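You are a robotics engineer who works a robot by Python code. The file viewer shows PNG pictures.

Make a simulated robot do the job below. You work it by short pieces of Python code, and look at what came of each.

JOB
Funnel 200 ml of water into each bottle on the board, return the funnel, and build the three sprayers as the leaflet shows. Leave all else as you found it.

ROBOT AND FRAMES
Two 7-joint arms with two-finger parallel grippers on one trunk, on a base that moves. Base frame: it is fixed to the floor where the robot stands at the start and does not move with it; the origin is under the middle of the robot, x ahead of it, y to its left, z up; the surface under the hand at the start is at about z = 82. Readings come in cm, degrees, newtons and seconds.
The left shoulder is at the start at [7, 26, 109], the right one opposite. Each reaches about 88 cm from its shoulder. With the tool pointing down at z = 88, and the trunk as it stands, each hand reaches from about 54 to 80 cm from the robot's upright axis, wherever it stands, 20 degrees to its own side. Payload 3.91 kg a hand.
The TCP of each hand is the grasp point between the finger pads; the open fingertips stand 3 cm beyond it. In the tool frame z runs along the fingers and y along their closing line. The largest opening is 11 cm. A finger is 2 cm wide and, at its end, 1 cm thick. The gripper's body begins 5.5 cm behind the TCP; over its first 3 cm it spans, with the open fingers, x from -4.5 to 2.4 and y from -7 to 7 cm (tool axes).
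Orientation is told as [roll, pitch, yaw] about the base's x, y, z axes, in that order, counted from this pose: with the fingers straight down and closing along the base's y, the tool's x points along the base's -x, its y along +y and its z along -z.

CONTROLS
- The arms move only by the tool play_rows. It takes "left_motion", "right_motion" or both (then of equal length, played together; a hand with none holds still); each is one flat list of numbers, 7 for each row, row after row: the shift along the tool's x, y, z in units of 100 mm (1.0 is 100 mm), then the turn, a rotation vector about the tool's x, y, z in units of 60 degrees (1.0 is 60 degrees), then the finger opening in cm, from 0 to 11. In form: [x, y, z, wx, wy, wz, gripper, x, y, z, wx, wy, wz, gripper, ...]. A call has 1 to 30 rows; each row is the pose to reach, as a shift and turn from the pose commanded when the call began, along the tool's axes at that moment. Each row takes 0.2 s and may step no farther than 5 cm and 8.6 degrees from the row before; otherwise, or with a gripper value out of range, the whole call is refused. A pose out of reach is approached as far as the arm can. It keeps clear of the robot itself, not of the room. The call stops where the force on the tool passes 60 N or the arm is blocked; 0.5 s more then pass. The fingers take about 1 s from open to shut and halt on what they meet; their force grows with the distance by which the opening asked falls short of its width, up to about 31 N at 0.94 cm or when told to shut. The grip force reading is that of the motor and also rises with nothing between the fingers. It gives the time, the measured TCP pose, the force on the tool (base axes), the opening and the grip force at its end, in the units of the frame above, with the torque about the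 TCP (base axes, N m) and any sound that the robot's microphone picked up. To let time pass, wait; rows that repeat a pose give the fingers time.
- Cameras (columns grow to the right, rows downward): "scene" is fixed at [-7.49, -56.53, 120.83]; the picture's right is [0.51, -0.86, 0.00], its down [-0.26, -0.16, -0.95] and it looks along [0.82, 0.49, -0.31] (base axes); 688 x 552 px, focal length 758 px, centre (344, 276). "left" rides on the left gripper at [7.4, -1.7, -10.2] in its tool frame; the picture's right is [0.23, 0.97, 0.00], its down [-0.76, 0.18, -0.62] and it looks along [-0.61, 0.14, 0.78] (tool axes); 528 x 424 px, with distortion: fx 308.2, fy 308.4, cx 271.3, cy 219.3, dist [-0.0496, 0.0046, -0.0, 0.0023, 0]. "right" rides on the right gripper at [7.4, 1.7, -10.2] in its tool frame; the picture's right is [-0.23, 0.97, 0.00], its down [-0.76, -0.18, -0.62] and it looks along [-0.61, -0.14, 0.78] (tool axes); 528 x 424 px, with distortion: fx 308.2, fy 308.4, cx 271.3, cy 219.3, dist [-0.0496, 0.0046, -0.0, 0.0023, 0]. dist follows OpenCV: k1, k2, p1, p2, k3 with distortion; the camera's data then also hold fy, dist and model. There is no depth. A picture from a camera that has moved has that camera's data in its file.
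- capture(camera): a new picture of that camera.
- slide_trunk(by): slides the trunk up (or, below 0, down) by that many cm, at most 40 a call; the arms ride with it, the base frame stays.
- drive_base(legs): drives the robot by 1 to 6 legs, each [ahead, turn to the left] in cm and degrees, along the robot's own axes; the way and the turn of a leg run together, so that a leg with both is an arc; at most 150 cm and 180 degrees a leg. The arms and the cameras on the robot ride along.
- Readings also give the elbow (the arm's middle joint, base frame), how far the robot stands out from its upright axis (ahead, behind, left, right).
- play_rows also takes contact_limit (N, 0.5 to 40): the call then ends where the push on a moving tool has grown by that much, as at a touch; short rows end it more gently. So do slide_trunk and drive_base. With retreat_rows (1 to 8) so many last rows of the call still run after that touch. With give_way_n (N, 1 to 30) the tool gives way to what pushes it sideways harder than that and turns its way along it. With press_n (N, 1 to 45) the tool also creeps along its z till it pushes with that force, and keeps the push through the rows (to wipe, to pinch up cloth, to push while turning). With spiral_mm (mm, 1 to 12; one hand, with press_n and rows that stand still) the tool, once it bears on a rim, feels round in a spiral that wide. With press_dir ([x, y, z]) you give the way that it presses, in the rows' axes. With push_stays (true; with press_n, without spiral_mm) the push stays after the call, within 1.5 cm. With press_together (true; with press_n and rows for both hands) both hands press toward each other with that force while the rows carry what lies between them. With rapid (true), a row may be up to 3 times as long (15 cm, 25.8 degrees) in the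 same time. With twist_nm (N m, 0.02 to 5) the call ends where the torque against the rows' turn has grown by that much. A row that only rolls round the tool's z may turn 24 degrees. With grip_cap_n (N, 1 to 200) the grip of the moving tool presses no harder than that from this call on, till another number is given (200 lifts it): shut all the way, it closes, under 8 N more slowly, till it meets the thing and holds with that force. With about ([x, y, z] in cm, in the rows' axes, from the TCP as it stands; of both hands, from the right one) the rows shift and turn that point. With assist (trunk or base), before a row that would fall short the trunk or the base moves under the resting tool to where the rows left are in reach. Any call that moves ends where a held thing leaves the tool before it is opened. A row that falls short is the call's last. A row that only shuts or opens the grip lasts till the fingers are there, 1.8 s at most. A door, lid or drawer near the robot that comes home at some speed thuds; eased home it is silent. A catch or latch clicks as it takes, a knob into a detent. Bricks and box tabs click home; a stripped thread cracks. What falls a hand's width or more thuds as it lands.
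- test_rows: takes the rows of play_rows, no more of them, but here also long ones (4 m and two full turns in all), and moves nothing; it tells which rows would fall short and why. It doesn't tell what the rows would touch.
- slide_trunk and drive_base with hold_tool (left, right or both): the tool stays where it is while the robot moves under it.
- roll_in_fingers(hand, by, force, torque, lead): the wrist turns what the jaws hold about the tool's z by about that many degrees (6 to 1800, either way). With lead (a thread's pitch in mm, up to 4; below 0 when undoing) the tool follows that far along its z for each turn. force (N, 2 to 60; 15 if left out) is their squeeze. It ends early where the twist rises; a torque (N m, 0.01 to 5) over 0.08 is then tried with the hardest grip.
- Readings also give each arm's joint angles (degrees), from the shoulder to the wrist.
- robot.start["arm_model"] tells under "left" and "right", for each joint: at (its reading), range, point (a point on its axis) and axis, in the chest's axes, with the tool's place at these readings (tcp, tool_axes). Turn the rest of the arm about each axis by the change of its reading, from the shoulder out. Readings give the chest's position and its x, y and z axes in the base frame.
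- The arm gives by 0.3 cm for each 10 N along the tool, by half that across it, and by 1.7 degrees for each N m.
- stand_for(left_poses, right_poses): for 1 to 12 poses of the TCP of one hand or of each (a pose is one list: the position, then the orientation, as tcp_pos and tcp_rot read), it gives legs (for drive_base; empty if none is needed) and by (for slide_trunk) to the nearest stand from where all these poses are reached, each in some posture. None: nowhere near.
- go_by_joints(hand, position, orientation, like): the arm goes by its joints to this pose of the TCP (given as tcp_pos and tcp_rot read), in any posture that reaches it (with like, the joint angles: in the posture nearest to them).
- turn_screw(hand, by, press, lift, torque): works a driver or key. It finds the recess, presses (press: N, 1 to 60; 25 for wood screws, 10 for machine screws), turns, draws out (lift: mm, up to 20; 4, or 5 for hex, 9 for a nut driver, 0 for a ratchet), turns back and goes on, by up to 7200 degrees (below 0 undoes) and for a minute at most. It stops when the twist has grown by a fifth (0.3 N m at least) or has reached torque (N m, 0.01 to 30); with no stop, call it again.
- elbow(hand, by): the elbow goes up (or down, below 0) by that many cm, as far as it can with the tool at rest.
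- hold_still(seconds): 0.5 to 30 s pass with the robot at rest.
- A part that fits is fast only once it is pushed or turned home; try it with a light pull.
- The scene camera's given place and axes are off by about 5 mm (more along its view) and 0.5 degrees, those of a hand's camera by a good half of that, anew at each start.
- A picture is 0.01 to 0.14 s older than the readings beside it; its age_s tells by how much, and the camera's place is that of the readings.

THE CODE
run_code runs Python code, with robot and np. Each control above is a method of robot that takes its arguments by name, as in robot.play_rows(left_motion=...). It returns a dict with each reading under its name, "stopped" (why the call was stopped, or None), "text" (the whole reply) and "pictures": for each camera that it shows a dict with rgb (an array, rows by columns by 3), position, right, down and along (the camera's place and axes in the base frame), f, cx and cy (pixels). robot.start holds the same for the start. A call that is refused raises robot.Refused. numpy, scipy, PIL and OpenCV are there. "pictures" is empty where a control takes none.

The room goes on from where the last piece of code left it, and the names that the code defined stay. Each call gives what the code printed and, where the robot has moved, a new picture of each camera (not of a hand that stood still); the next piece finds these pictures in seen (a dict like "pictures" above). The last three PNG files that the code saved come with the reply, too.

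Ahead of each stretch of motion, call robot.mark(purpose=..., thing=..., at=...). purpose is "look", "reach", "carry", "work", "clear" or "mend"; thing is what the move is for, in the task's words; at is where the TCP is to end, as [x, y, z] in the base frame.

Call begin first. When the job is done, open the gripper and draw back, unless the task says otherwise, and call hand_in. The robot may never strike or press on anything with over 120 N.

Request:
begin()

```text
The code runs in /workdir/runs/start0.
clock: 0.0
left_tcp_pos: [35.16, 52.64, 102.87]
left_tcp_rot: [0.0, 0.1, -0.2]
left_contact_force: [0.4, -0.4, -0.8]
left_ft_torque: [0.02, 0.03, 0.02]
left_width: 11.01
left_gripper_force: 0.0
left_joint angles: [-1.5, 129.6, 1.9, 116.2, -69.9, 34.8, 123.8]
left_elbow: [10.89, 54.93, 133.2]
right_tcp_pos: [31.1, 6.16, 109.69]
right_tcp_rot: [0.1, 0.0, 0.0]
right_contact_force: [-0.6, 0.7, -0.2]
right_ft_torque: [0.0, 0.01, 0.0]
right_width: 11.02
right_gripper_force: 0.0
right_joint angles: [136.8, -5.7, -83.2, 106.0, -74.5, 44.5, -149.0]
right_elbow: [32.41, -19.24, 136.63]
trunk travel left (down, up): [-60.0, 34.0]
robot x, y, heading: [0.3, 0.22, -0.2]
stands out: [40.6, 28.4, 63.3, 32.3]
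chest position: [0.02, 0.02, 108.92]
chest axes: [[1.0, 0.0, -0.0001], [0.0, 1.0, -0.0003], [0.0001, 0.0003, 1.0]]
at 0 s; pictures: scene, right, left
```

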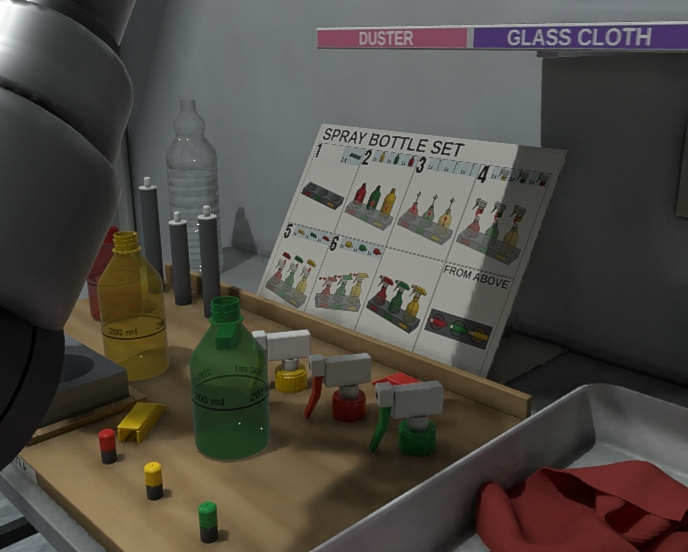

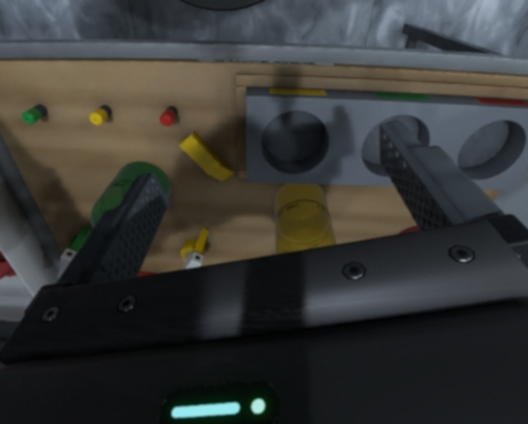

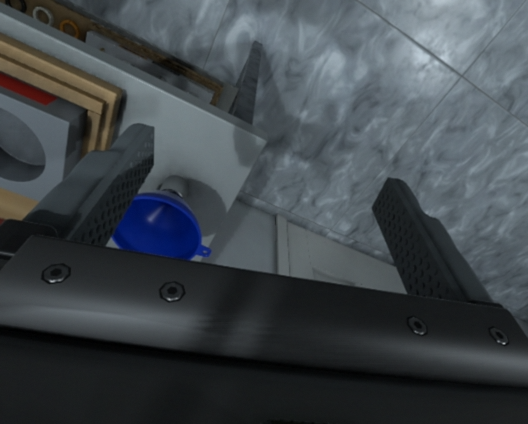

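```python
import numpy as np, cv2
from PIL import Image
print(robot.start.keys())
for k,v in robot.start['pictures'].items():
    print(k,{a:(b if a!='rgb' else b.shape) for a,b in v.items()})
print(robot.start['arm_model'])
def crop(p,box,s=3,name='c.png'):
    im=Image.fromarray(p['rgb'] if isinstance(p,dict) else p).crop(box)
    im=im.resize((int(im.width*s),int(im.height*s)),Image.LANCZOS); im.save(name)
S=robot.start['pictures']['scene']
crop(S,(250,110,580,400),4,'a.png')
crop(S,(0,80,460,552),2.5,'b.png')
print([m for m in dir(robot) if not m.startswith('_')])
```

```text
dict_keys(['stopped', 'text', 'clock', 'left_tcp_pos', 'left_tcp_rot', 'left_contact_force', 'left_ft_torque', 'left_width', 'left_gripper_force', 'left_joint angles', 'left_elbow', 'right_tcp_pos', 'right_tcp_rot', 'right_contact_force', 'right_ft_torque', 'right_width', 'right_gripper_force', 'right_joint angles', 'right_elbow', 'trunk travel left (down, up)', 'robot x, y, heading', 'stands out', 'chest position', 'chest axes', 'pictures', 'arm_model'])
scene {'position': array([ -7.49, -56.53, 120.83]), 'right': array([ 0.5133, -0.8582,  0.    ]), 'down': array([-0.2631, -0.1574, -0.9518]), 'along': array([ 0.8169,  0.4886, -0.3066]), 'f': 758.3, 'cx': 344.0, 'cy': 276.0, 'age_s': 0.137, 'rgb': (552, 688, 3)}
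right {'position': array([ 23.75,   7.91, 119.7 ]), 'right': array([2.266e-01, 9.740e-01, 6.000e-04]), 'down': array([ 0.7617, -0.1776,  0.6231]), 'along': array([ 0.6071, -0.1408, -0.7821]), 'f': 308.2, 'cx': 271.3, 'cy': 219.3, 'fy': 308.4, 'dist': array([-0.0496,  0.0046, -0.    ,  0.0023,  0.    ]), 'model': 'radial', 'age_s': 0.122, 'rgb': (424, 528, 3)}
left {'position': array([ 27.9 ,  50.93, 113.05]), 'right': array([-2.278e-01,  9.737e-01, -3.000e-04]), 'down': array([0.7621, 0.1786, 0.6222]), 'along': array([ 0.6059,  0.1415, -0.7828]), 'f': 308.2, 'cx': 271.3, 'cy': 219.3, 'fy': 308.4, 'dist': array([-0.0496,  0.0046, -0.    ,  0.0023,  0.    ]), 'model': 'radial', 'age_s': 0.115, 'rgb': (424, 528, 3)}
{'left': {'at': [-1.48, 129.61, 1.86, 116.24, -69.86, 34.85, 123.83], 'range': [[-66.0, 170.0], [-23.0, 147.0], [-147.0, 147.0], [2.0, 144.0], [-84.0, 84.0], [-115.0, 115.0], [-172.0, 172.0]], 'point': [[6.99, 18.75, 0.01], [6.99, 25.99, 0.01], [7.17, 34.73, 7.25], [10.71, 55.07, 24.14], [32.77, 48.85, 19.35], [35.24, 52.53, 12.99], [35.24, 52.53, 7.49]], 'axis': [[0.0, -1.0, -0.0003], [0.9997, 0.0, -0.0258], [-0.0164, -0.7703, -0.6375], [0.0126, 0.6374, -0.7704], [-0.4568, -0.6817, -0.5715], [-0.8308, 0.5566, -0.0001], [-0.0001, -0.0001, 1.0]], 'slides': [False, False, False, False, False, False, False], 'tcp': [35.24, 52.53, -6.01], 'tool_axes': [[-1.0, -0.0001, -0.0001], [-0.0001, 1.0, 0.0001], [0.0001, 0.0001, -1.0]]}, 'right': {'at': [136.84, -5.69, -83.18, 106.0, -74.47, 44.45, -148.99], 'range': [[-66.0, 170.0], [-23.0, 147.0], [-147.0, 147.0], [2.0, 144.0], [-84.0, 84.0], [-115.0, 115.0], [-172.0, 172.0]], 'point': [[6.99, -18.81, 0.0], [6.99, -26.04, 0.0], [14.71, -24.92, 8.24], [32.26, -19.24, 27.5], [26.38, 3.31, 25.24], [31.03, 6.11, 19.71], [31.03,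 6.11, 14.21]], 'axis': [[0.0, -1.0, -0.0003], [0.7295, 0.0002, -0.684], [0.6806, 0.0989, 0.726], [-0.7163, -0.1183, 0.6877], [0.6118, 0.3674, 0.7005], [-0.515, 0.8572, 0.0002], [0.0001, 0.0003, -1.0]], 'slides': [False, False, False, False, False, False, False], 'tcp': [31.03, 6.11, 0.71], 'tool_axes': [[-1.0, 0.0001, -0.0001], [0.0001, 1.0, 0.0003], [0.0001, 0.0003, -1.0]]}}
['Refused', 'start']
at 0 s; pictures: a.png, b.png
```

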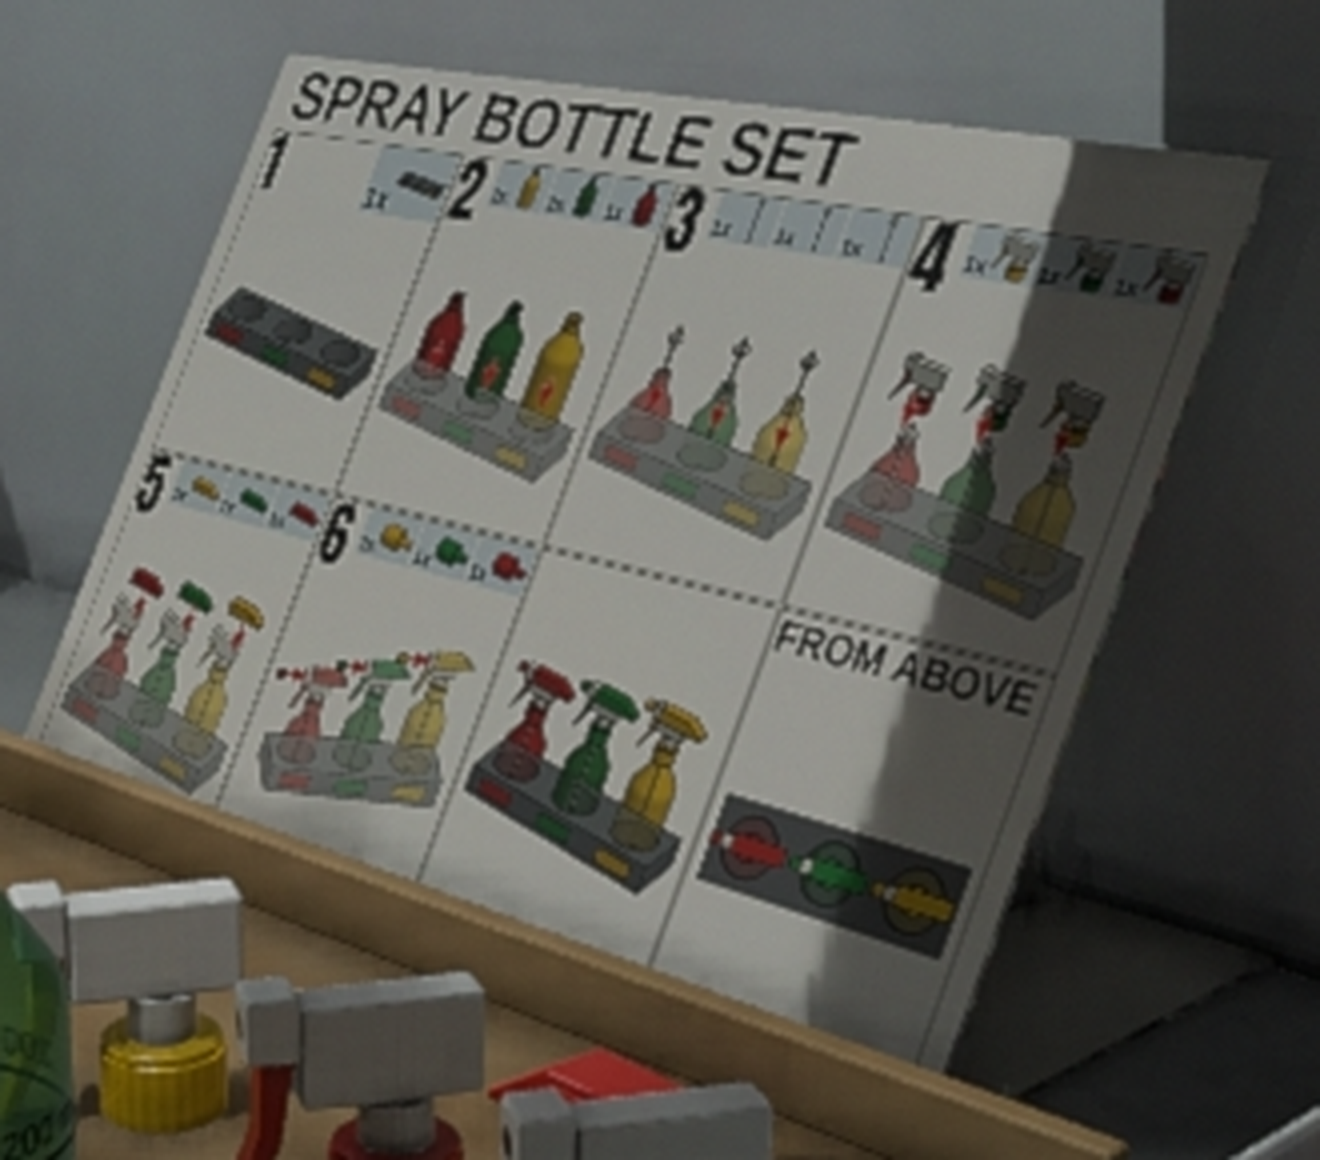

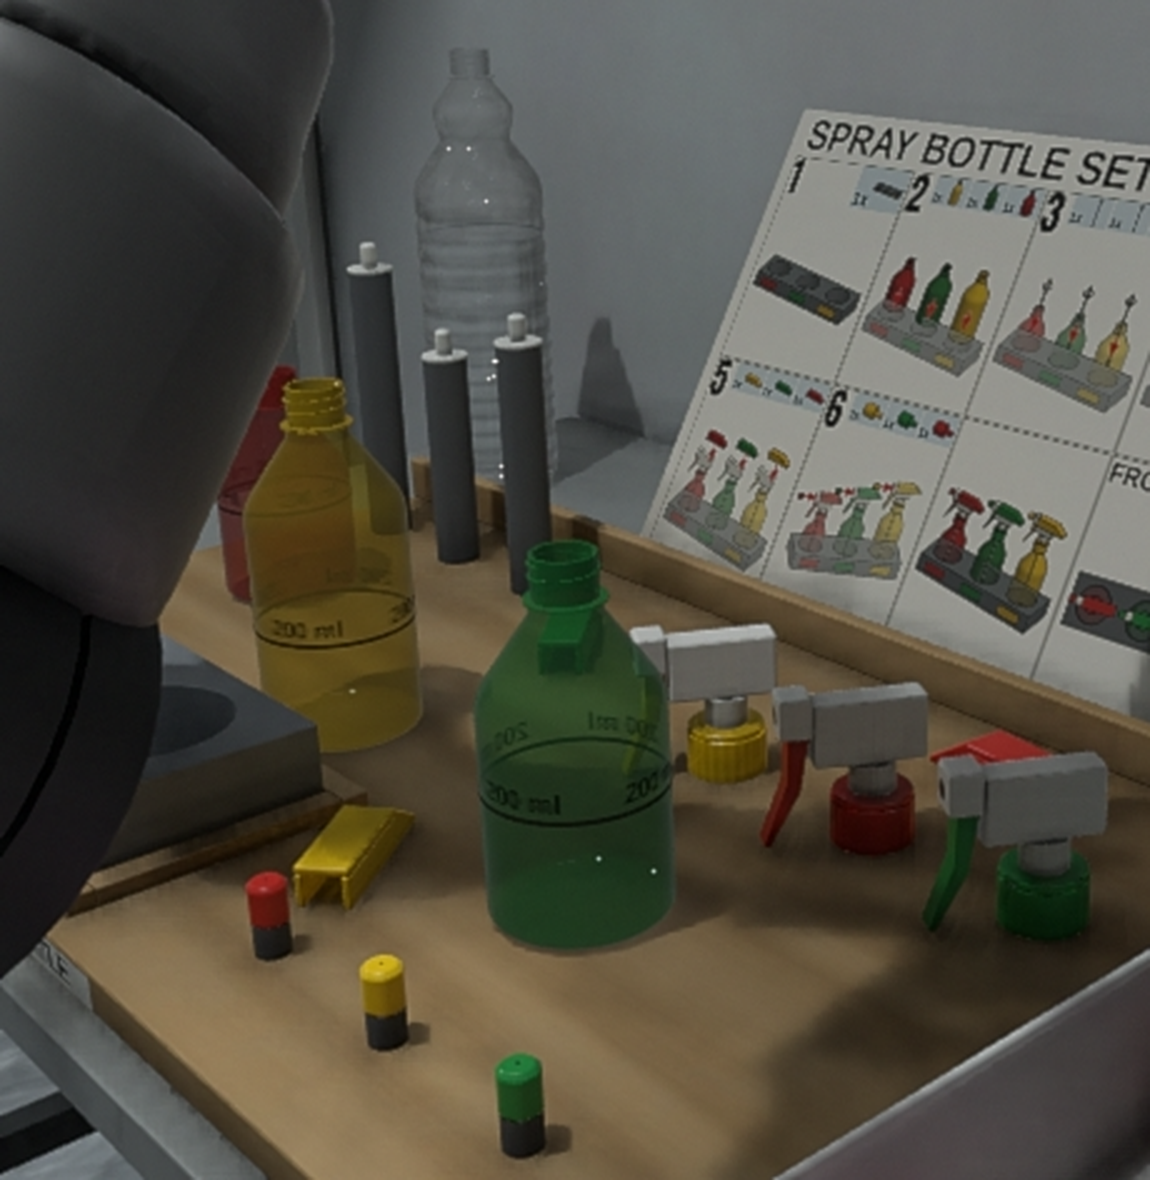

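```python
R0=robot.start['pictures']['right'];L0=robot.start['pictures']['left']
def bright(rgb,g=0.6):
    return (255*(rgb/255.)**g).astype(np.uint8)
Image.fromarray(bright(R0['rgb'])).rotate(180).resize((1320,1060),Image.LANCZOS).save('a.png')
Image.fromarray(bright(L0['rgb'])).rotate(180).resize((1320,1060),Image.LANCZOS).save('b.png')
# average several scene frames
fr=[robot.capture(camera='scene') for i in range(8)]
print(fr[0].keys())
SA=np.mean([f['pictures']['scene']['rgb'] for f in fr],0)
Image.fromarray(bright(SA,0.7)).resize((1376,1104),Image.LANCZOS).save('c.png')
```

```text
dict_keys(['stopped', 'text', 'taken', 'pictures'])
at 0 s; pictures: a.png, b.png, c.png
```

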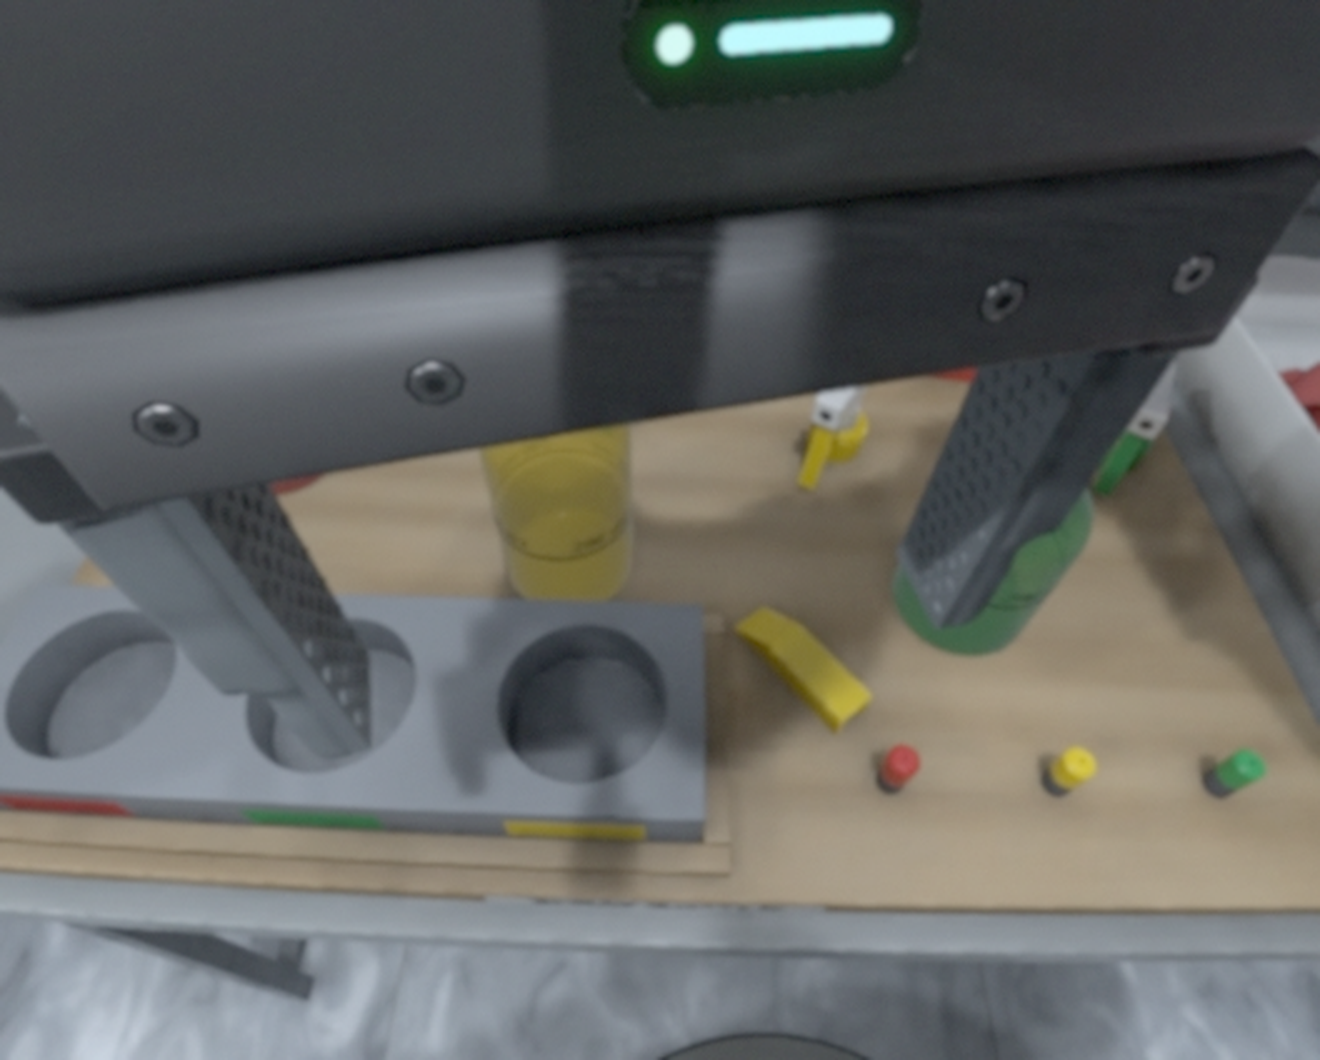

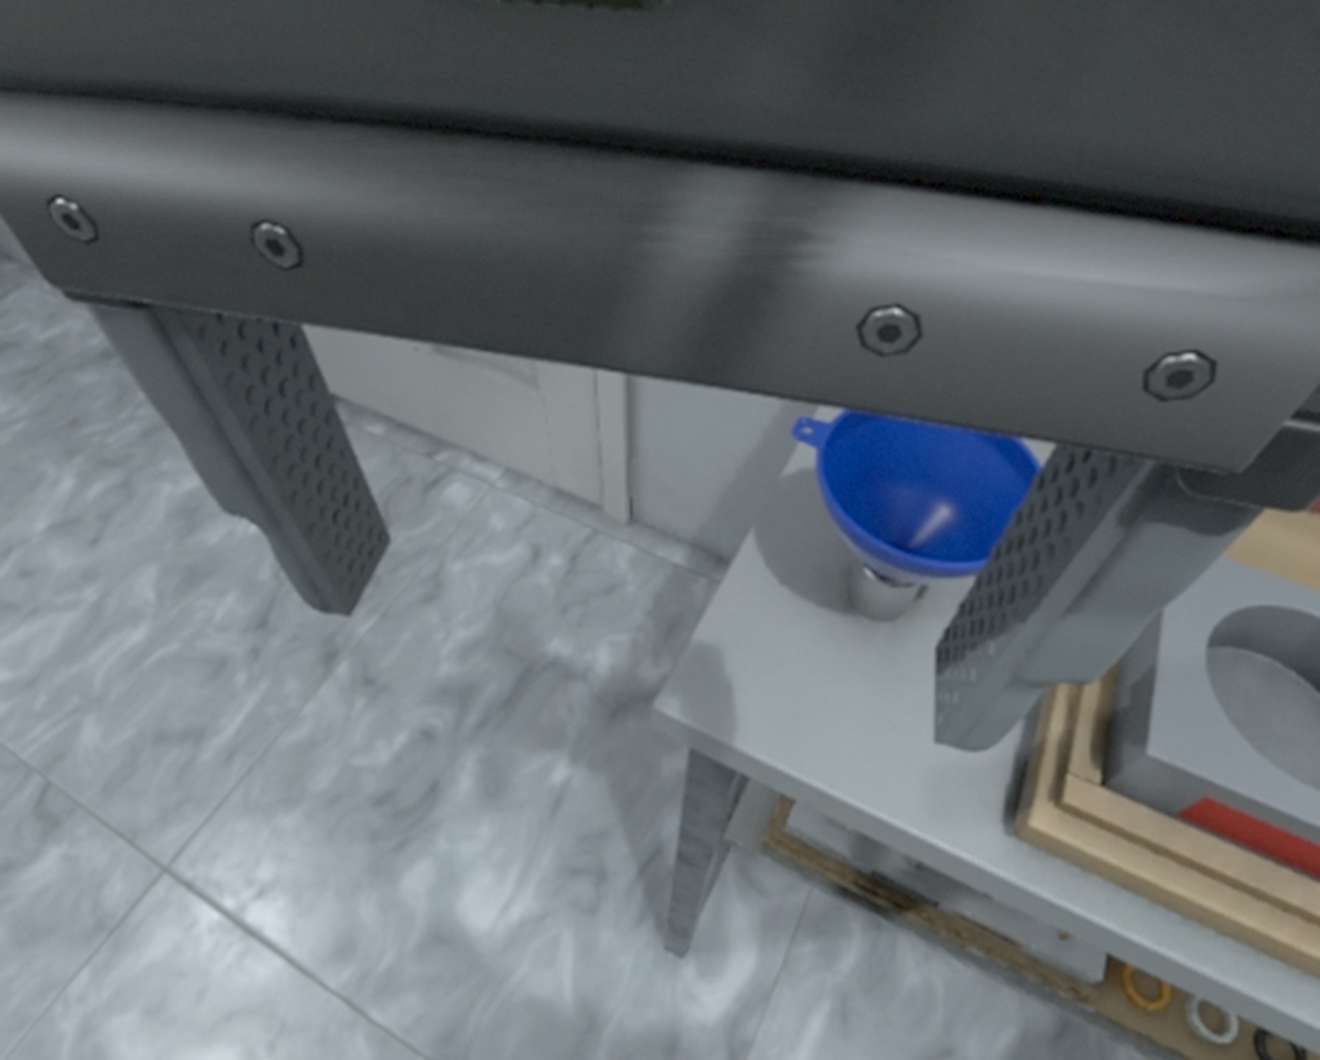

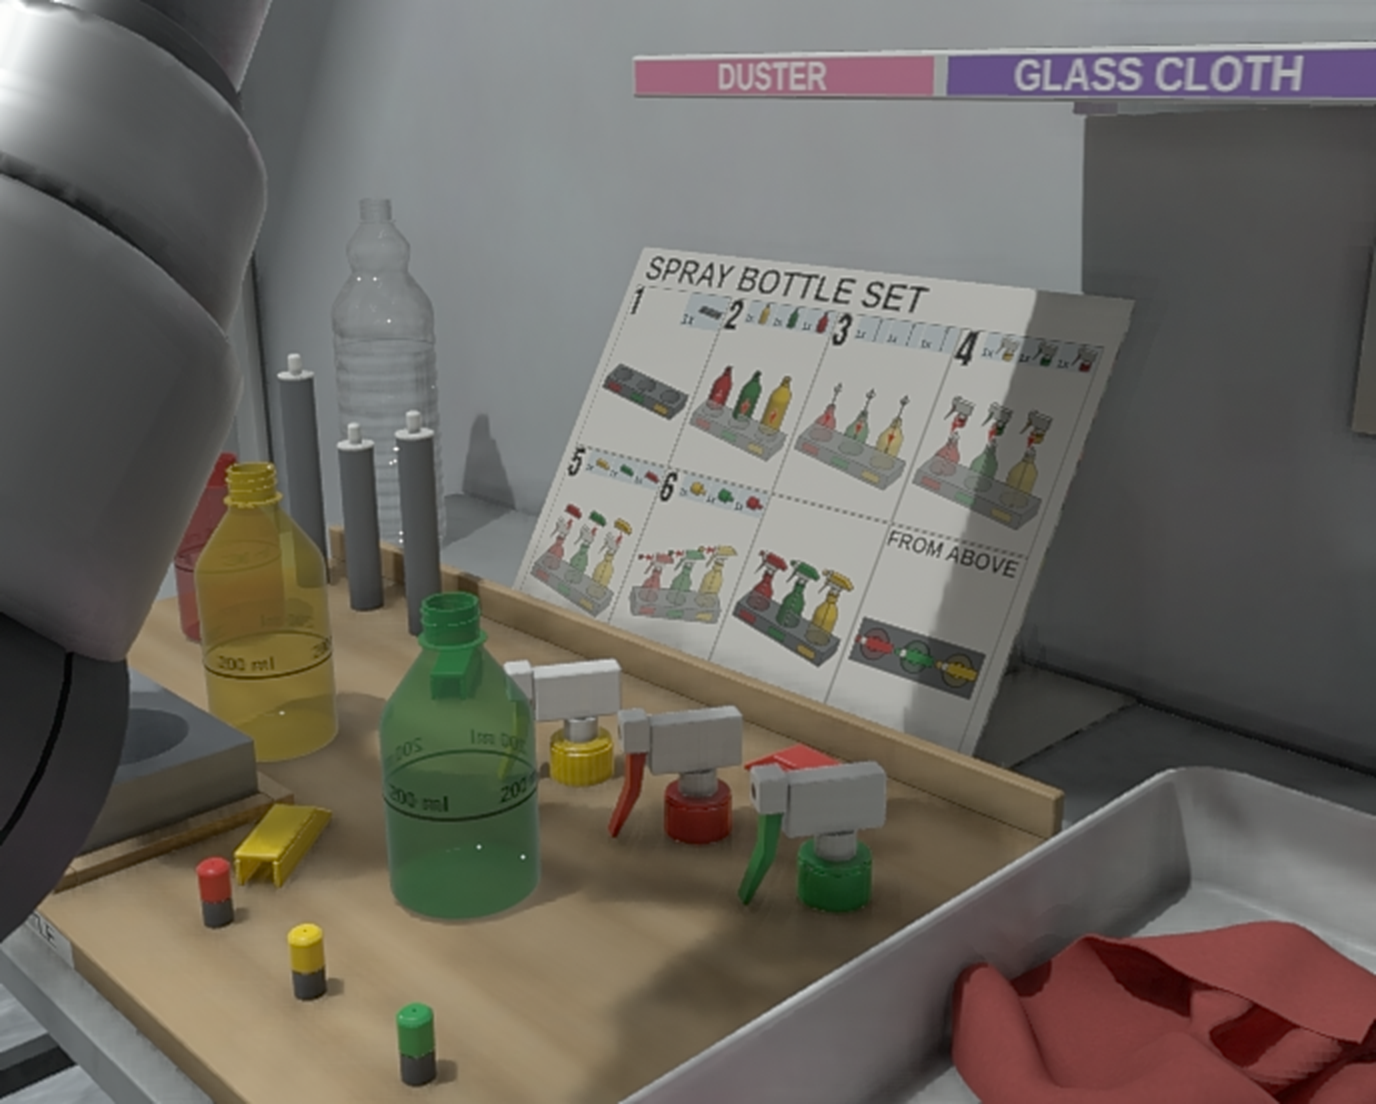

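```python
from scipy.spatial.transform import Rotation as Rot
def ray(p,u,v):
    if 'dist' in p:
        K=np.array([[p['f'],0,p['cx']],[0,p['fy'],p['cy']],[0,0,1.]])
        x,y=cv2.undistortPoints(np.array([[[u,v]]],float),K,np.array(p['dist'],float))[0,0]
    else:
        x=(u-p['cx'])/p['f'];y=(v-p['cy'])/p['f']
    d=np.array(p['along'])+x*np.array(p['right'])+y*np.array(p['down'])
    return np.array(p['position'],float),d/np.linalg.norm(d)
def proj(p,X):
    X=np.atleast_2d(np.array(X,float))-p['position']
    c=np.stack([X@p['right'],X@p['down'],X@p['along']],1)
    x=c[:,0]/c[:,2];y=c[:,1]/c[:,2]
    if 'dist' in p:
        k1,k2,p1,p2,k3=p['dist'];r2=x*x+y*y
        g=1+k1*r2+k2*r2*r2+k3*r2**3
        x,y=x*g+2*p1*x*y+p2*(r2+2*x*x),y*g+p1*(r2+2*y*y)+2*p2*x*y
        out=np.stack([p['f']*x+p['cx'],p['fy']*y+p['cy']],1)
    else: out=np.stack([p['f']*x+p['cx'],p['f']*y+p['cy']],1)
    return out if len(out)>1 else out[0]
def onz(p,u,v,z):
    o,d=ray(p,u,v);return o+d*(z-o[2])/d[2]
def tri(*obs):
    A=np.zeros((3,3));b=np.zeros(3);rs=[]
    for p,u,v in obs:
        o,d=ray(p,u,v);M=np.eye(3)-np.outer(d,d);A+=M;b+=M@o;rs.append((o,M))
    X=np.linalg.solve(A,b)
    return X.round(2),np.round([np.linalg.norm(M@(X-o)) for o,M in rs],2)
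np.set_printoptions(precision=2,suppress=True,linewidth=150)
def avg(cam,n=6):
    fr=[robot.capture(camera=cam)['pictures'][cam] for i in range(n)]
    p=dict(fr[-1]);p['rgb']=np.mean([f['rgb'] for f in fr],0).round().astype(np.uint8);return p
S0=avg('scene',16)
src=np.float32([[321.5,123.5],[567,149.5],[486,377],[255,297]])
dst=np.float32([[0,0],[1500,0],[1500,1000],[0,1000]])
H=cv2.getPerspectiveTransform(src,dst)
im=cv2.warpPerspective(bright(S0['rgb'],0.7),H,(1500,1000),flags=cv2.INTER_LANCZOS4)
Image.fromarray(im).save('a.png')
def r180(u,v,s=2.5): return (528-u/s-0.5,424-v/s-0.5)
for n,a,b in [('nozR top',(213,864),(903,762)),('nozY top',(306,931),(1077,765)),('nozG top',(415,1012),(1246,767)),
  ('nozR bot',(218,920),(892,780)),('nozY bot',(310,990),(1058,782)),('nozG bot',(418,1076),(1219,783)),
  ('rack corner',(254,738),(704,606)),('trigG',(745,900),(1103,490)),('headG hole',(755,790),(1146,424))]:
    print(n,tri((S0,a[0]/2-.5,a[1]/2-.5),(R0,*r180(*b))))
```

```text
nozR top (array([33.52, -6.52, 86.2 ]), array([0.4, 0.4]))
nozY top (array([ 31.49, -14.21,  86.23]), array([0.45, 0.45]))
nozG top (array([ 29.41, -21.9 ,  86.24]), array([0.46, 0.46]))
nozR bot (array([33.47, -6.7 , 83.49]), array([0.27, 0.27]))
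nozY bot (array([ 31.4 , -14.42,  83.62]), array([0.29, 0.29]))
nozG bot (array([ 29.32, -22.13,  83.66]), array([0.26, 0.26]))
rack corner (array([42.75,  0.23, 87.21]), array([0.31, 0.31]))
trigG (array([ 46.76, -26.98,  83.96]), array([0.18, 0.18]))
headG hole (array([ 47.11, -27.2 ,  89.42]), array([0.23, 0.23]))
at 0 s; pictures: a.png
```

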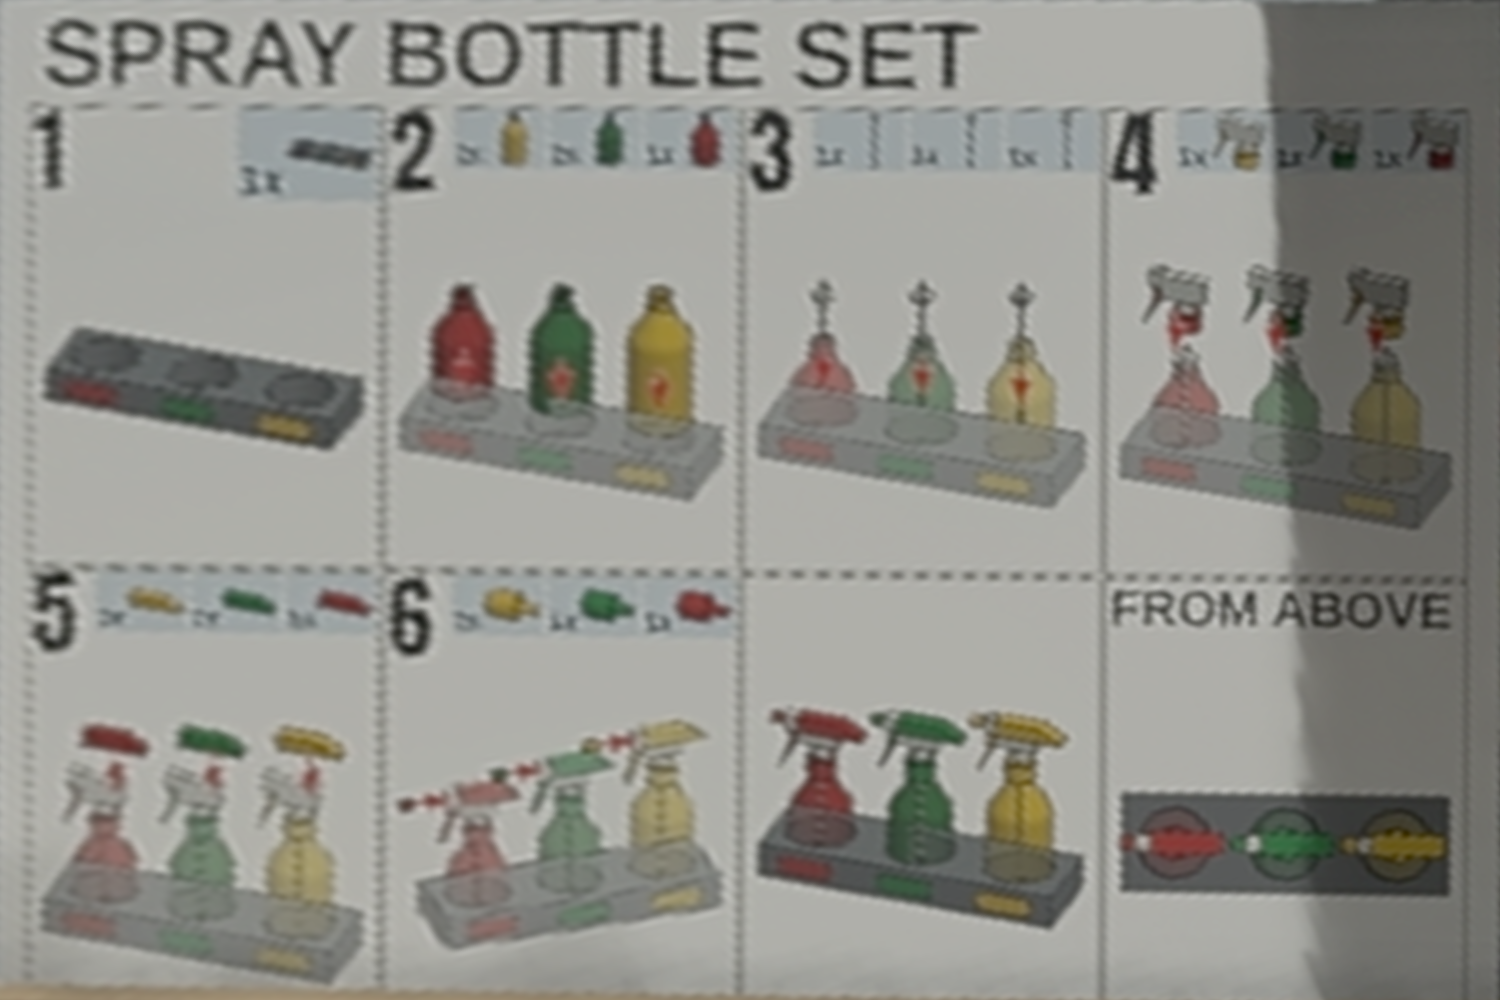

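```python
def s2(u,v): return (u/2-.25,v/2-.25)
ZB=83.4
def vert(p,ub,vb,ut,vt,z0=ZB):
    B=onz(p,ub,vb,z0);o,d=ray(p,ut,vt)
    t=((B-o)[:2]@d[:2])/(d[:2]@d[:2]);return B.round(1),(o+t*d).round(1)
print('green',vert(S0,*s2(465,880),*s2(450,600)))
print('yellow',vert(S0,*s2(272,732),*s2(252,468)))
print('red',vert(S0,*s2(225,625),*s2(215,455)))
print('tube1',vert(S0,*s2(312,578),*s2(294,356)))
print('tube2',vert(S0,*s2(366,603),*s2(354,425)))
print('tube3',vert(S0,*s2(425,630),*s2(414,413)))
print('headY',vert(S0,*s2(582,774),*s2(582,664)))
print('headR',vert(S0,*s2(698,830),*s2(700,712)))
print('headG',vert(S0,*s2(835,896),*s2(838,767)))
print('shroudG',onz(S0,*s2(452,690),ZB),'shroudR',onz(S0,*s2(795,762),ZB+1.5),'shroudY',onz(S0,*s2(280,835),ZB+1.5))
print('back rail',onz(S0,*s2(1060,795),ZB+2.5),onz(S0,*s2(335,530),ZB+2.5))
print('leaflet bottom',onz(S0,*s2(960,790),82),onz(S0,*s2(500,630),82))
print('wall foot',onz(S0,*s2(1140,690),82),onz(S0,*s2(500,500),82))
for n,a in [('holeY',(583,703)),('holeG',(331,695)),('holeR',(90,685)),('c1',(704,606)),('c2',(704,822))]:
    print(n,onz(R0,*r180(*a),87.2))
print('table edge',onz(R0,*r180(1300,955),82),onz(R0,*r180(10,915),82))
print('L table corner',onz(L0,*r180(655,708),82),onz(L0,*r180(1300,1015),82),onz(L0,*r180(810,420),82))
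print('L board corner',onz(L0,*r180(1020,828),83.4),'rack corner',onz(L0,*r180(1148,752),87.2),onz(L0,*r180(1168,600),87.2))
print('funnel stand',onz(L0,*r180(884,592),82))
for z in (90,92,94,96): print(z,onz(L0,*r180(818,470),z),onz(L0,*r180(1045,510),z),onz(L0,*r180(925,575),z),onz(L0,*r180(803,430),z))
for t in (130,140,150,160): 
    o,d=ray(S0,*s2(375,200));print('wb top',o+t*d)
for t in (80,90,100,110): 
    o,d=ray(S0,*s2(635,97));print('shelf',o+t*d)
crop(bright(S0['rgb'],0.7),(140,85,260,330),5,'a.png')
crop(bright(S0['rgb'],0.7),(445,160,565,280),10,'b.png')
crop(bright(S0['rgb'],0.7),(170,280,460,470),5,'c.png')
```

```text
green (array([ 42.5, -14.1,  83.4]), array([ 42.5, -14. ,  97.7]))
yellow (array([50.1,  6.5, 83.4]), array([50.2,  6.3, 99.4]))
red (array([61.3, 22.5, 83.4]), array([61.7, 22.2, 95.6]))
tube1 (array([72. , 24.6, 83.4]), array([ 72. ,  24.6, 100.5]))
tube2 (array([69.8, 17.1, 83.4]), array([69.9, 17.1, 96.7]))
tube3 (array([67.8,  9.8, 83.4]), array([67.8,  9.7, 98.8]))
headY (array([ 54.9, -12.4,  83.4]), array([ 55. , -12.5,  90. ]))
headR (array([ 52.6, -21.2,  83.4]), array([ 52.7, -21.2,  90. ]))
headG (array([ 50.3, -30. ,  83.4]), array([ 50.3, -29.9,  90.1]))
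shroudG [60.44  1.41 83.4 ] shroudR [ 59.49 -23.18  84.9 ] shroudY [39.26 -5.26 84.9 ]
back rail [ 61.07 -37.25  85.9 ] [76.25 25.99 85.9 ]
leaflet bottom [ 66.44 -30.09  82.  ] [73.36  7.66 82.  ]
wall foot [ 85.99 -34.9   82.  ] [100.66  28.71  82.  ]
holeY [38.76  7.09 87.2 ]
holeG [41.7  18.24 87.2 ]
holeR [44.66 29.39 87.2 ]
c1 [42.43  0.38 87.2 ]
c2 [32.46  3.21 87.2 ]
table edge [ 21.64 -21.87  82.  ] [36.61 34.3  82.  ]
L table corner [41.55 53.47 82.  ] [35.12 28.61 82.  ] [60.56 48.62 82.  ]
L board corner [39.24 38.85 83.4 ] rack corner [41.43 35.72 87.2 ] [48.28 33.84 87.2 ]
funnel stand [49.75 44.07 82.  ]
90 [49.38 48.64 90.  ] [49.36 39.77 90.  ] [45.19 44.4  90.  ] [51.48 49.45 90.  ]
92 [47.51 48.84 92.  ] [47.49 40.74 92.  ] [43.69 44.97 92.  ] [49.43 49.58 92.  ]
94 [45.65 49.04 94.  ] [45.63 41.71 94.  ] [42.19 45.53 94.  ] [47.39 49.71 94.  ]
96 [43.79 49.24 96.  ] [43.77 42.68 96.  ] [40.69 46.1  96.  ] [45.34 49.84 96.  ]
wb top [ 88.33  30.68 110.23]
wb top [ 95.7   37.39 109.42]
wb top [103.07  44.1  108.6 ]
wb top [110.44  50.81 107.79]
shelf [ 59.73 -13.18 119.24]
shelf [ 68.13  -7.76 119.04]
shelf [ 76.53  -2.34 118.85]
shelf [ 84.93   3.08 118.65]
at 0 s; pictures: a.png, b.png, c.png
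```

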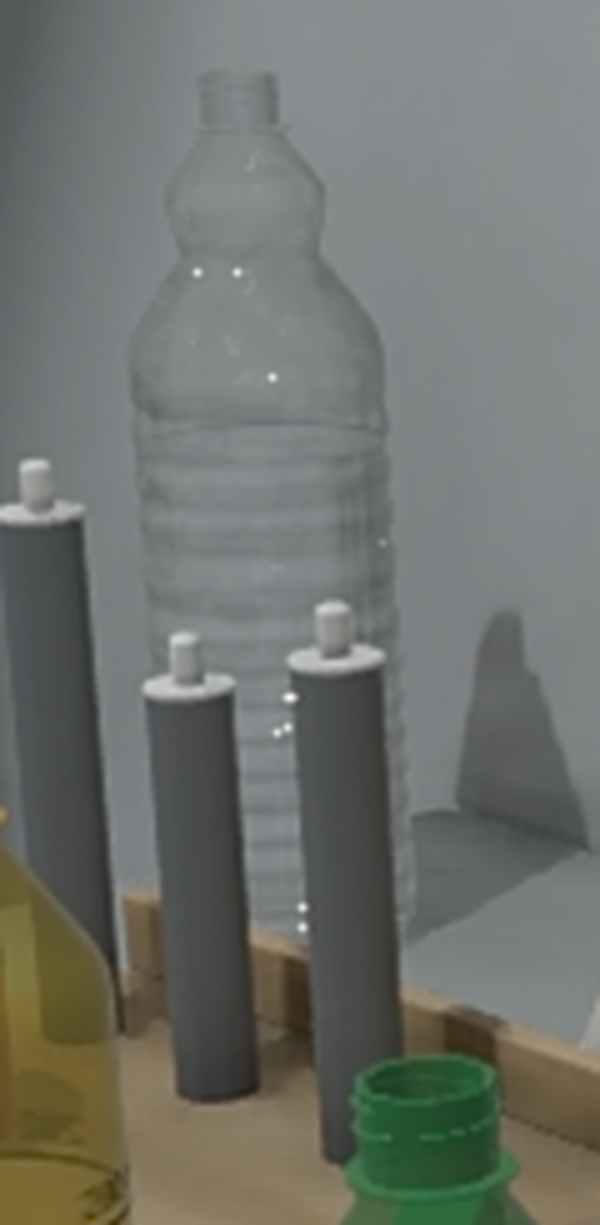

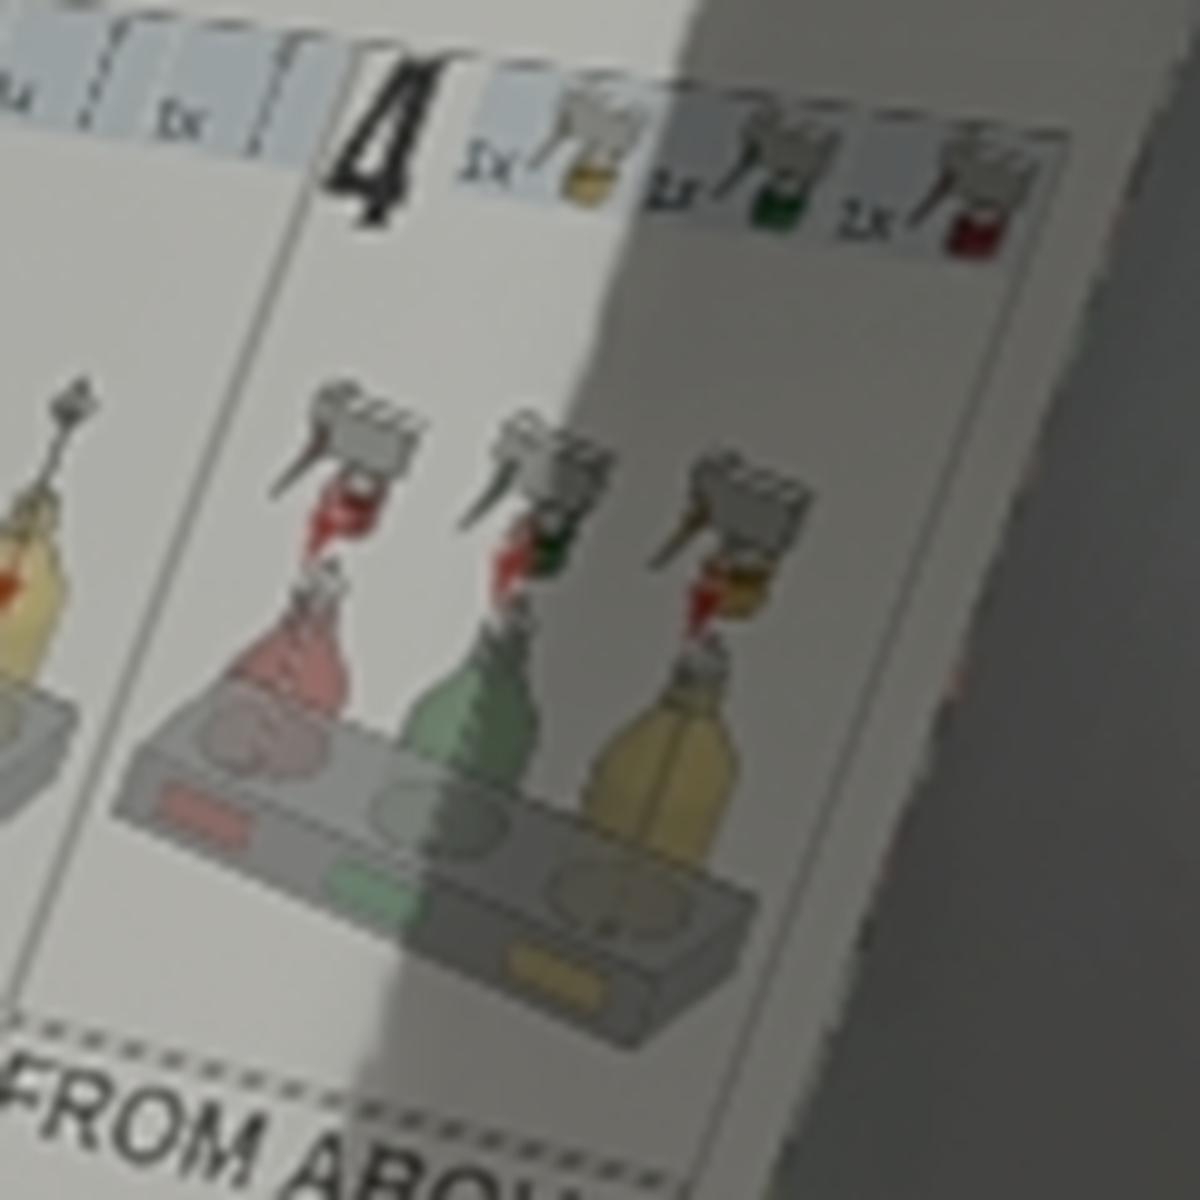

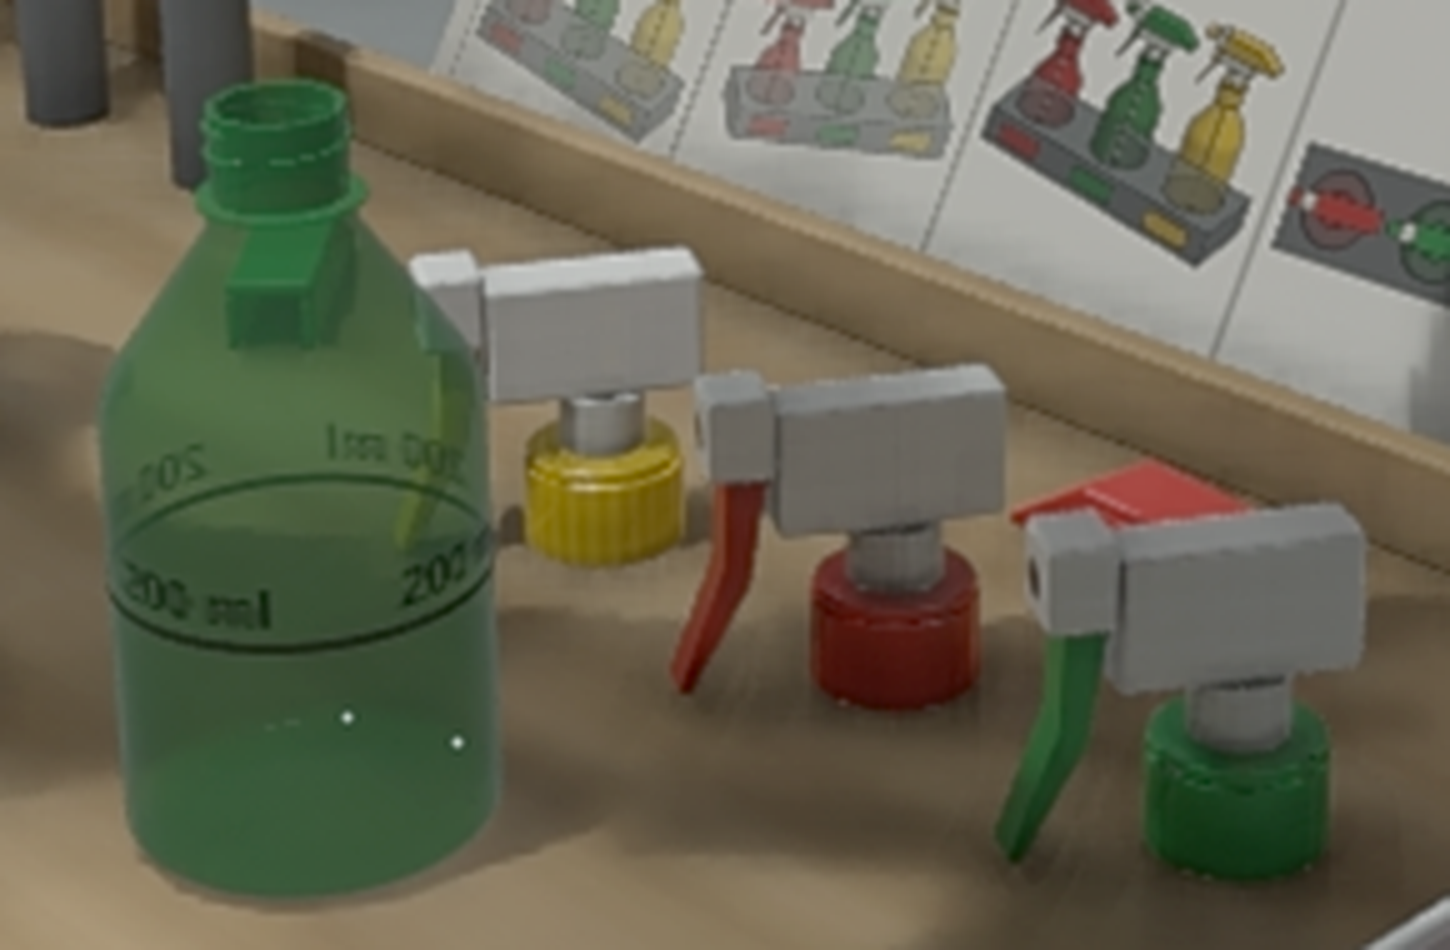

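```python
from scipy.optimize import least_squares
AM=robot.start['arm_model']
R_REF=np.diag([-1.,1,-1])
def rpy2R(r): return Rot.from_euler('xyz',r,degrees=True).as_matrix()@R_REF
def R2rpy(R): return Rot.from_matrix(R@R_REF.T).as_euler('xyz',degrees=True)
def rot(ax,deg):
    ax=np.array(ax,float);return Rot.from_rotvec(ax/np.linalg.norm(ax)*np.radians(deg)).as_matrix()
def _rod(a,t):
    K=np.array([[0,-a[2],a[1]],[a[2],0,-a[0]],[-a[1],a[0],0]]);return np.eye(3)+np.sin(t)*K+(1-np.cos(t))*K@K
_AM={h:dict(ax=[np.array(a)/np.linalg.norm(a) for a in AM[h]['axis']],pt=np.array(AM[h]['point']),at=np.array(AM[h]['at']),tcp=np.array(AM[h]['tcp']),R=np.array(AM[h]['tool_axes']).T,lim=np.array(AM[h]['range'])) for h in ('left','right')}
def fk(h,q,full=False):
    m=_AM[h];R=np.eye(3);t=np.zeros(3);P=[];A=[]
    for i in range(7):
        P.append(R@m['pt'][i]+t);A.append(R@m['ax'][i])
        Ri=_rod(m['ax'][i],np.radians(q[i]-m['at'][i]))
        t=R@(m['pt'][i]-Ri@m['pt'][i])+t;R=R@Ri
    p=R@m['tcp']+t;Rt=R@m['R']
    return (p,Rt,np.array(P),np.array(A)) if full else (p,Rt)
def ik(h,p,R,q0,iters=60,center=0.3):
    m=_AM[h];q=np.array(q0,float);lo,hi=m['lim'].T;mid=(lo+hi)/2;half=(hi-lo)/2
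    for it in range(iters):
        pp,RR,P,A=fk(h,q,True)
        e=np.r_[(p-pp)/20,Rot.from_matrix(R@RR.T).as_rotvec()]
        J=np.vstack([np.cross(A,pp-P).T/20,A.T])
        s=(q-mid)/half
        w=1/(1+ (np.abs(s)**8)*20)
        JW=J*w
        Ji=JW.T@np.linalg.inv(JW@J.T+1e-4*np.eye(6))
        g=-center*np.sign(s)*np.abs(s)**5*(1 if it<iters-8 else 0)
        dq=Ji@e+(g-Ji@(J@g))
        n=np.abs(dq).max()
        if n>0.3:dq*=0.3/n
        q=np.clip(q+np.degrees(dq),lo+1,hi-1)
        if n<1e-3 and np.abs(e).max()<1e-3:break
    pp,RR=fk(h,q)
    err=np.linalg.norm(p-pp)+np.degrees(np.linalg.norm(Rot.from_matrix(R@RR.T).as_rotvec()))*0.3
    return q,err,np.minimum(q-lo,hi-q).min()
TH=-14.8
RB=rot([0,0,1],TH)
def B(u,v,z): return RB@np.array([u,v,z],float)
def toB(p): return (RB.T@np.array(p,float).T).T
def toolR(z,x):
    z=np.array(z,float);z/=np.linalg.norm(z);x=np.array(x,float);x=x-z*(x@z);x/=np.linalg.norm(x)
    return np.stack([x,np.cross(z,x),z],1)
def down(yaw): return rot([0,0,1],yaw)@R_REF     # world yaw
def chestT(st,p,R):
    x,y,hd,cz=st;Rc=rot([0,0,1],hd);return Rc.T@(p-np.array([x,y,cz])),Rc.T@R
Q0={'left':robot.start['left_joint angles'],'right':robot.start['right_joint angles']}
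rng=np.random.default_rng(0)
def best_ik(h,st,p,R,n=10):
    pc,Rc=chestT(st,p,R);lo,hi=_AM[h]['lim'].T;out=[]
    for i in range(n):
        q,e,mg=ik(h,pc,Rc,Q0[h] if i==0 else lo+(hi-lo)*(0.15+0.7*rng.random(7)))
        if e<0.2: out.append((mg,q))
    out.sort(key=lambda a:-a[0]);return out
for h in ('left','right'):
    p,R,P,A=fk(h,np.zeros(7),True);print(h,p,R,P,A,sep='\n')
print(toB([[38.76,7.09,87],[41.7,18.24,87],[44.66,29.39,87],[49.75,44.07,82]]))
```

```text
left
[  6.99  26.02 -87.79]
[[-1. -0. -0.]
 [-0.  1.  0.]
 [ 0.  0. -1.]]
[[  6.99  18.75   0.01]
 [  6.99  25.99   0.01]
 [  6.98  26.   -11.34]
 [ 10.09  26.01 -37.83]
 [  6.99  26.01 -61.04]
 [  6.99  26.01 -68.79]
 [  6.99  26.02 -74.29]]
[[ 0. -1. -0.]
 [ 1. -0.  0.]
 [ 0. -0.  1.]
 [ 0. -1. -0.]
 [ 1. -0.  0.]
 [ 0. -1. -0.]
 [ 0. -0.  1.]]
right
[  7.   -26.01 -87.79]
[[-1. -0.  0.]
 [-0.  1.  0.]
 [-0.  0. -1.]]
[[  6.99 -18.81   0.  ]
 [  6.99 -26.04  -0.  ]
 [  7.   -26.04 -11.35]
 [ 10.1  -26.03 -37.84]
 [  7.   -26.02 -61.05]
 [  7.   -26.02 -68.79]
 [  7.   -26.01 -74.29]]
[[ 0. -1. -0.]
 [-1. -0. -0.]
 [ 0.  0. -1.]
 [ 0. -1. -0.]
 [-1. -0. -0.]
 [ 0. -1. -0.]
 [ 0.  0. -1.]]
[[35.66 16.76 87.  ]
 [35.66 28.29 87.  ]
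 [35.67 39.82 87.  ]
 [36.84 55.32 82.  ]]
at 0 s; pictures: none, as the robot has not moved
```

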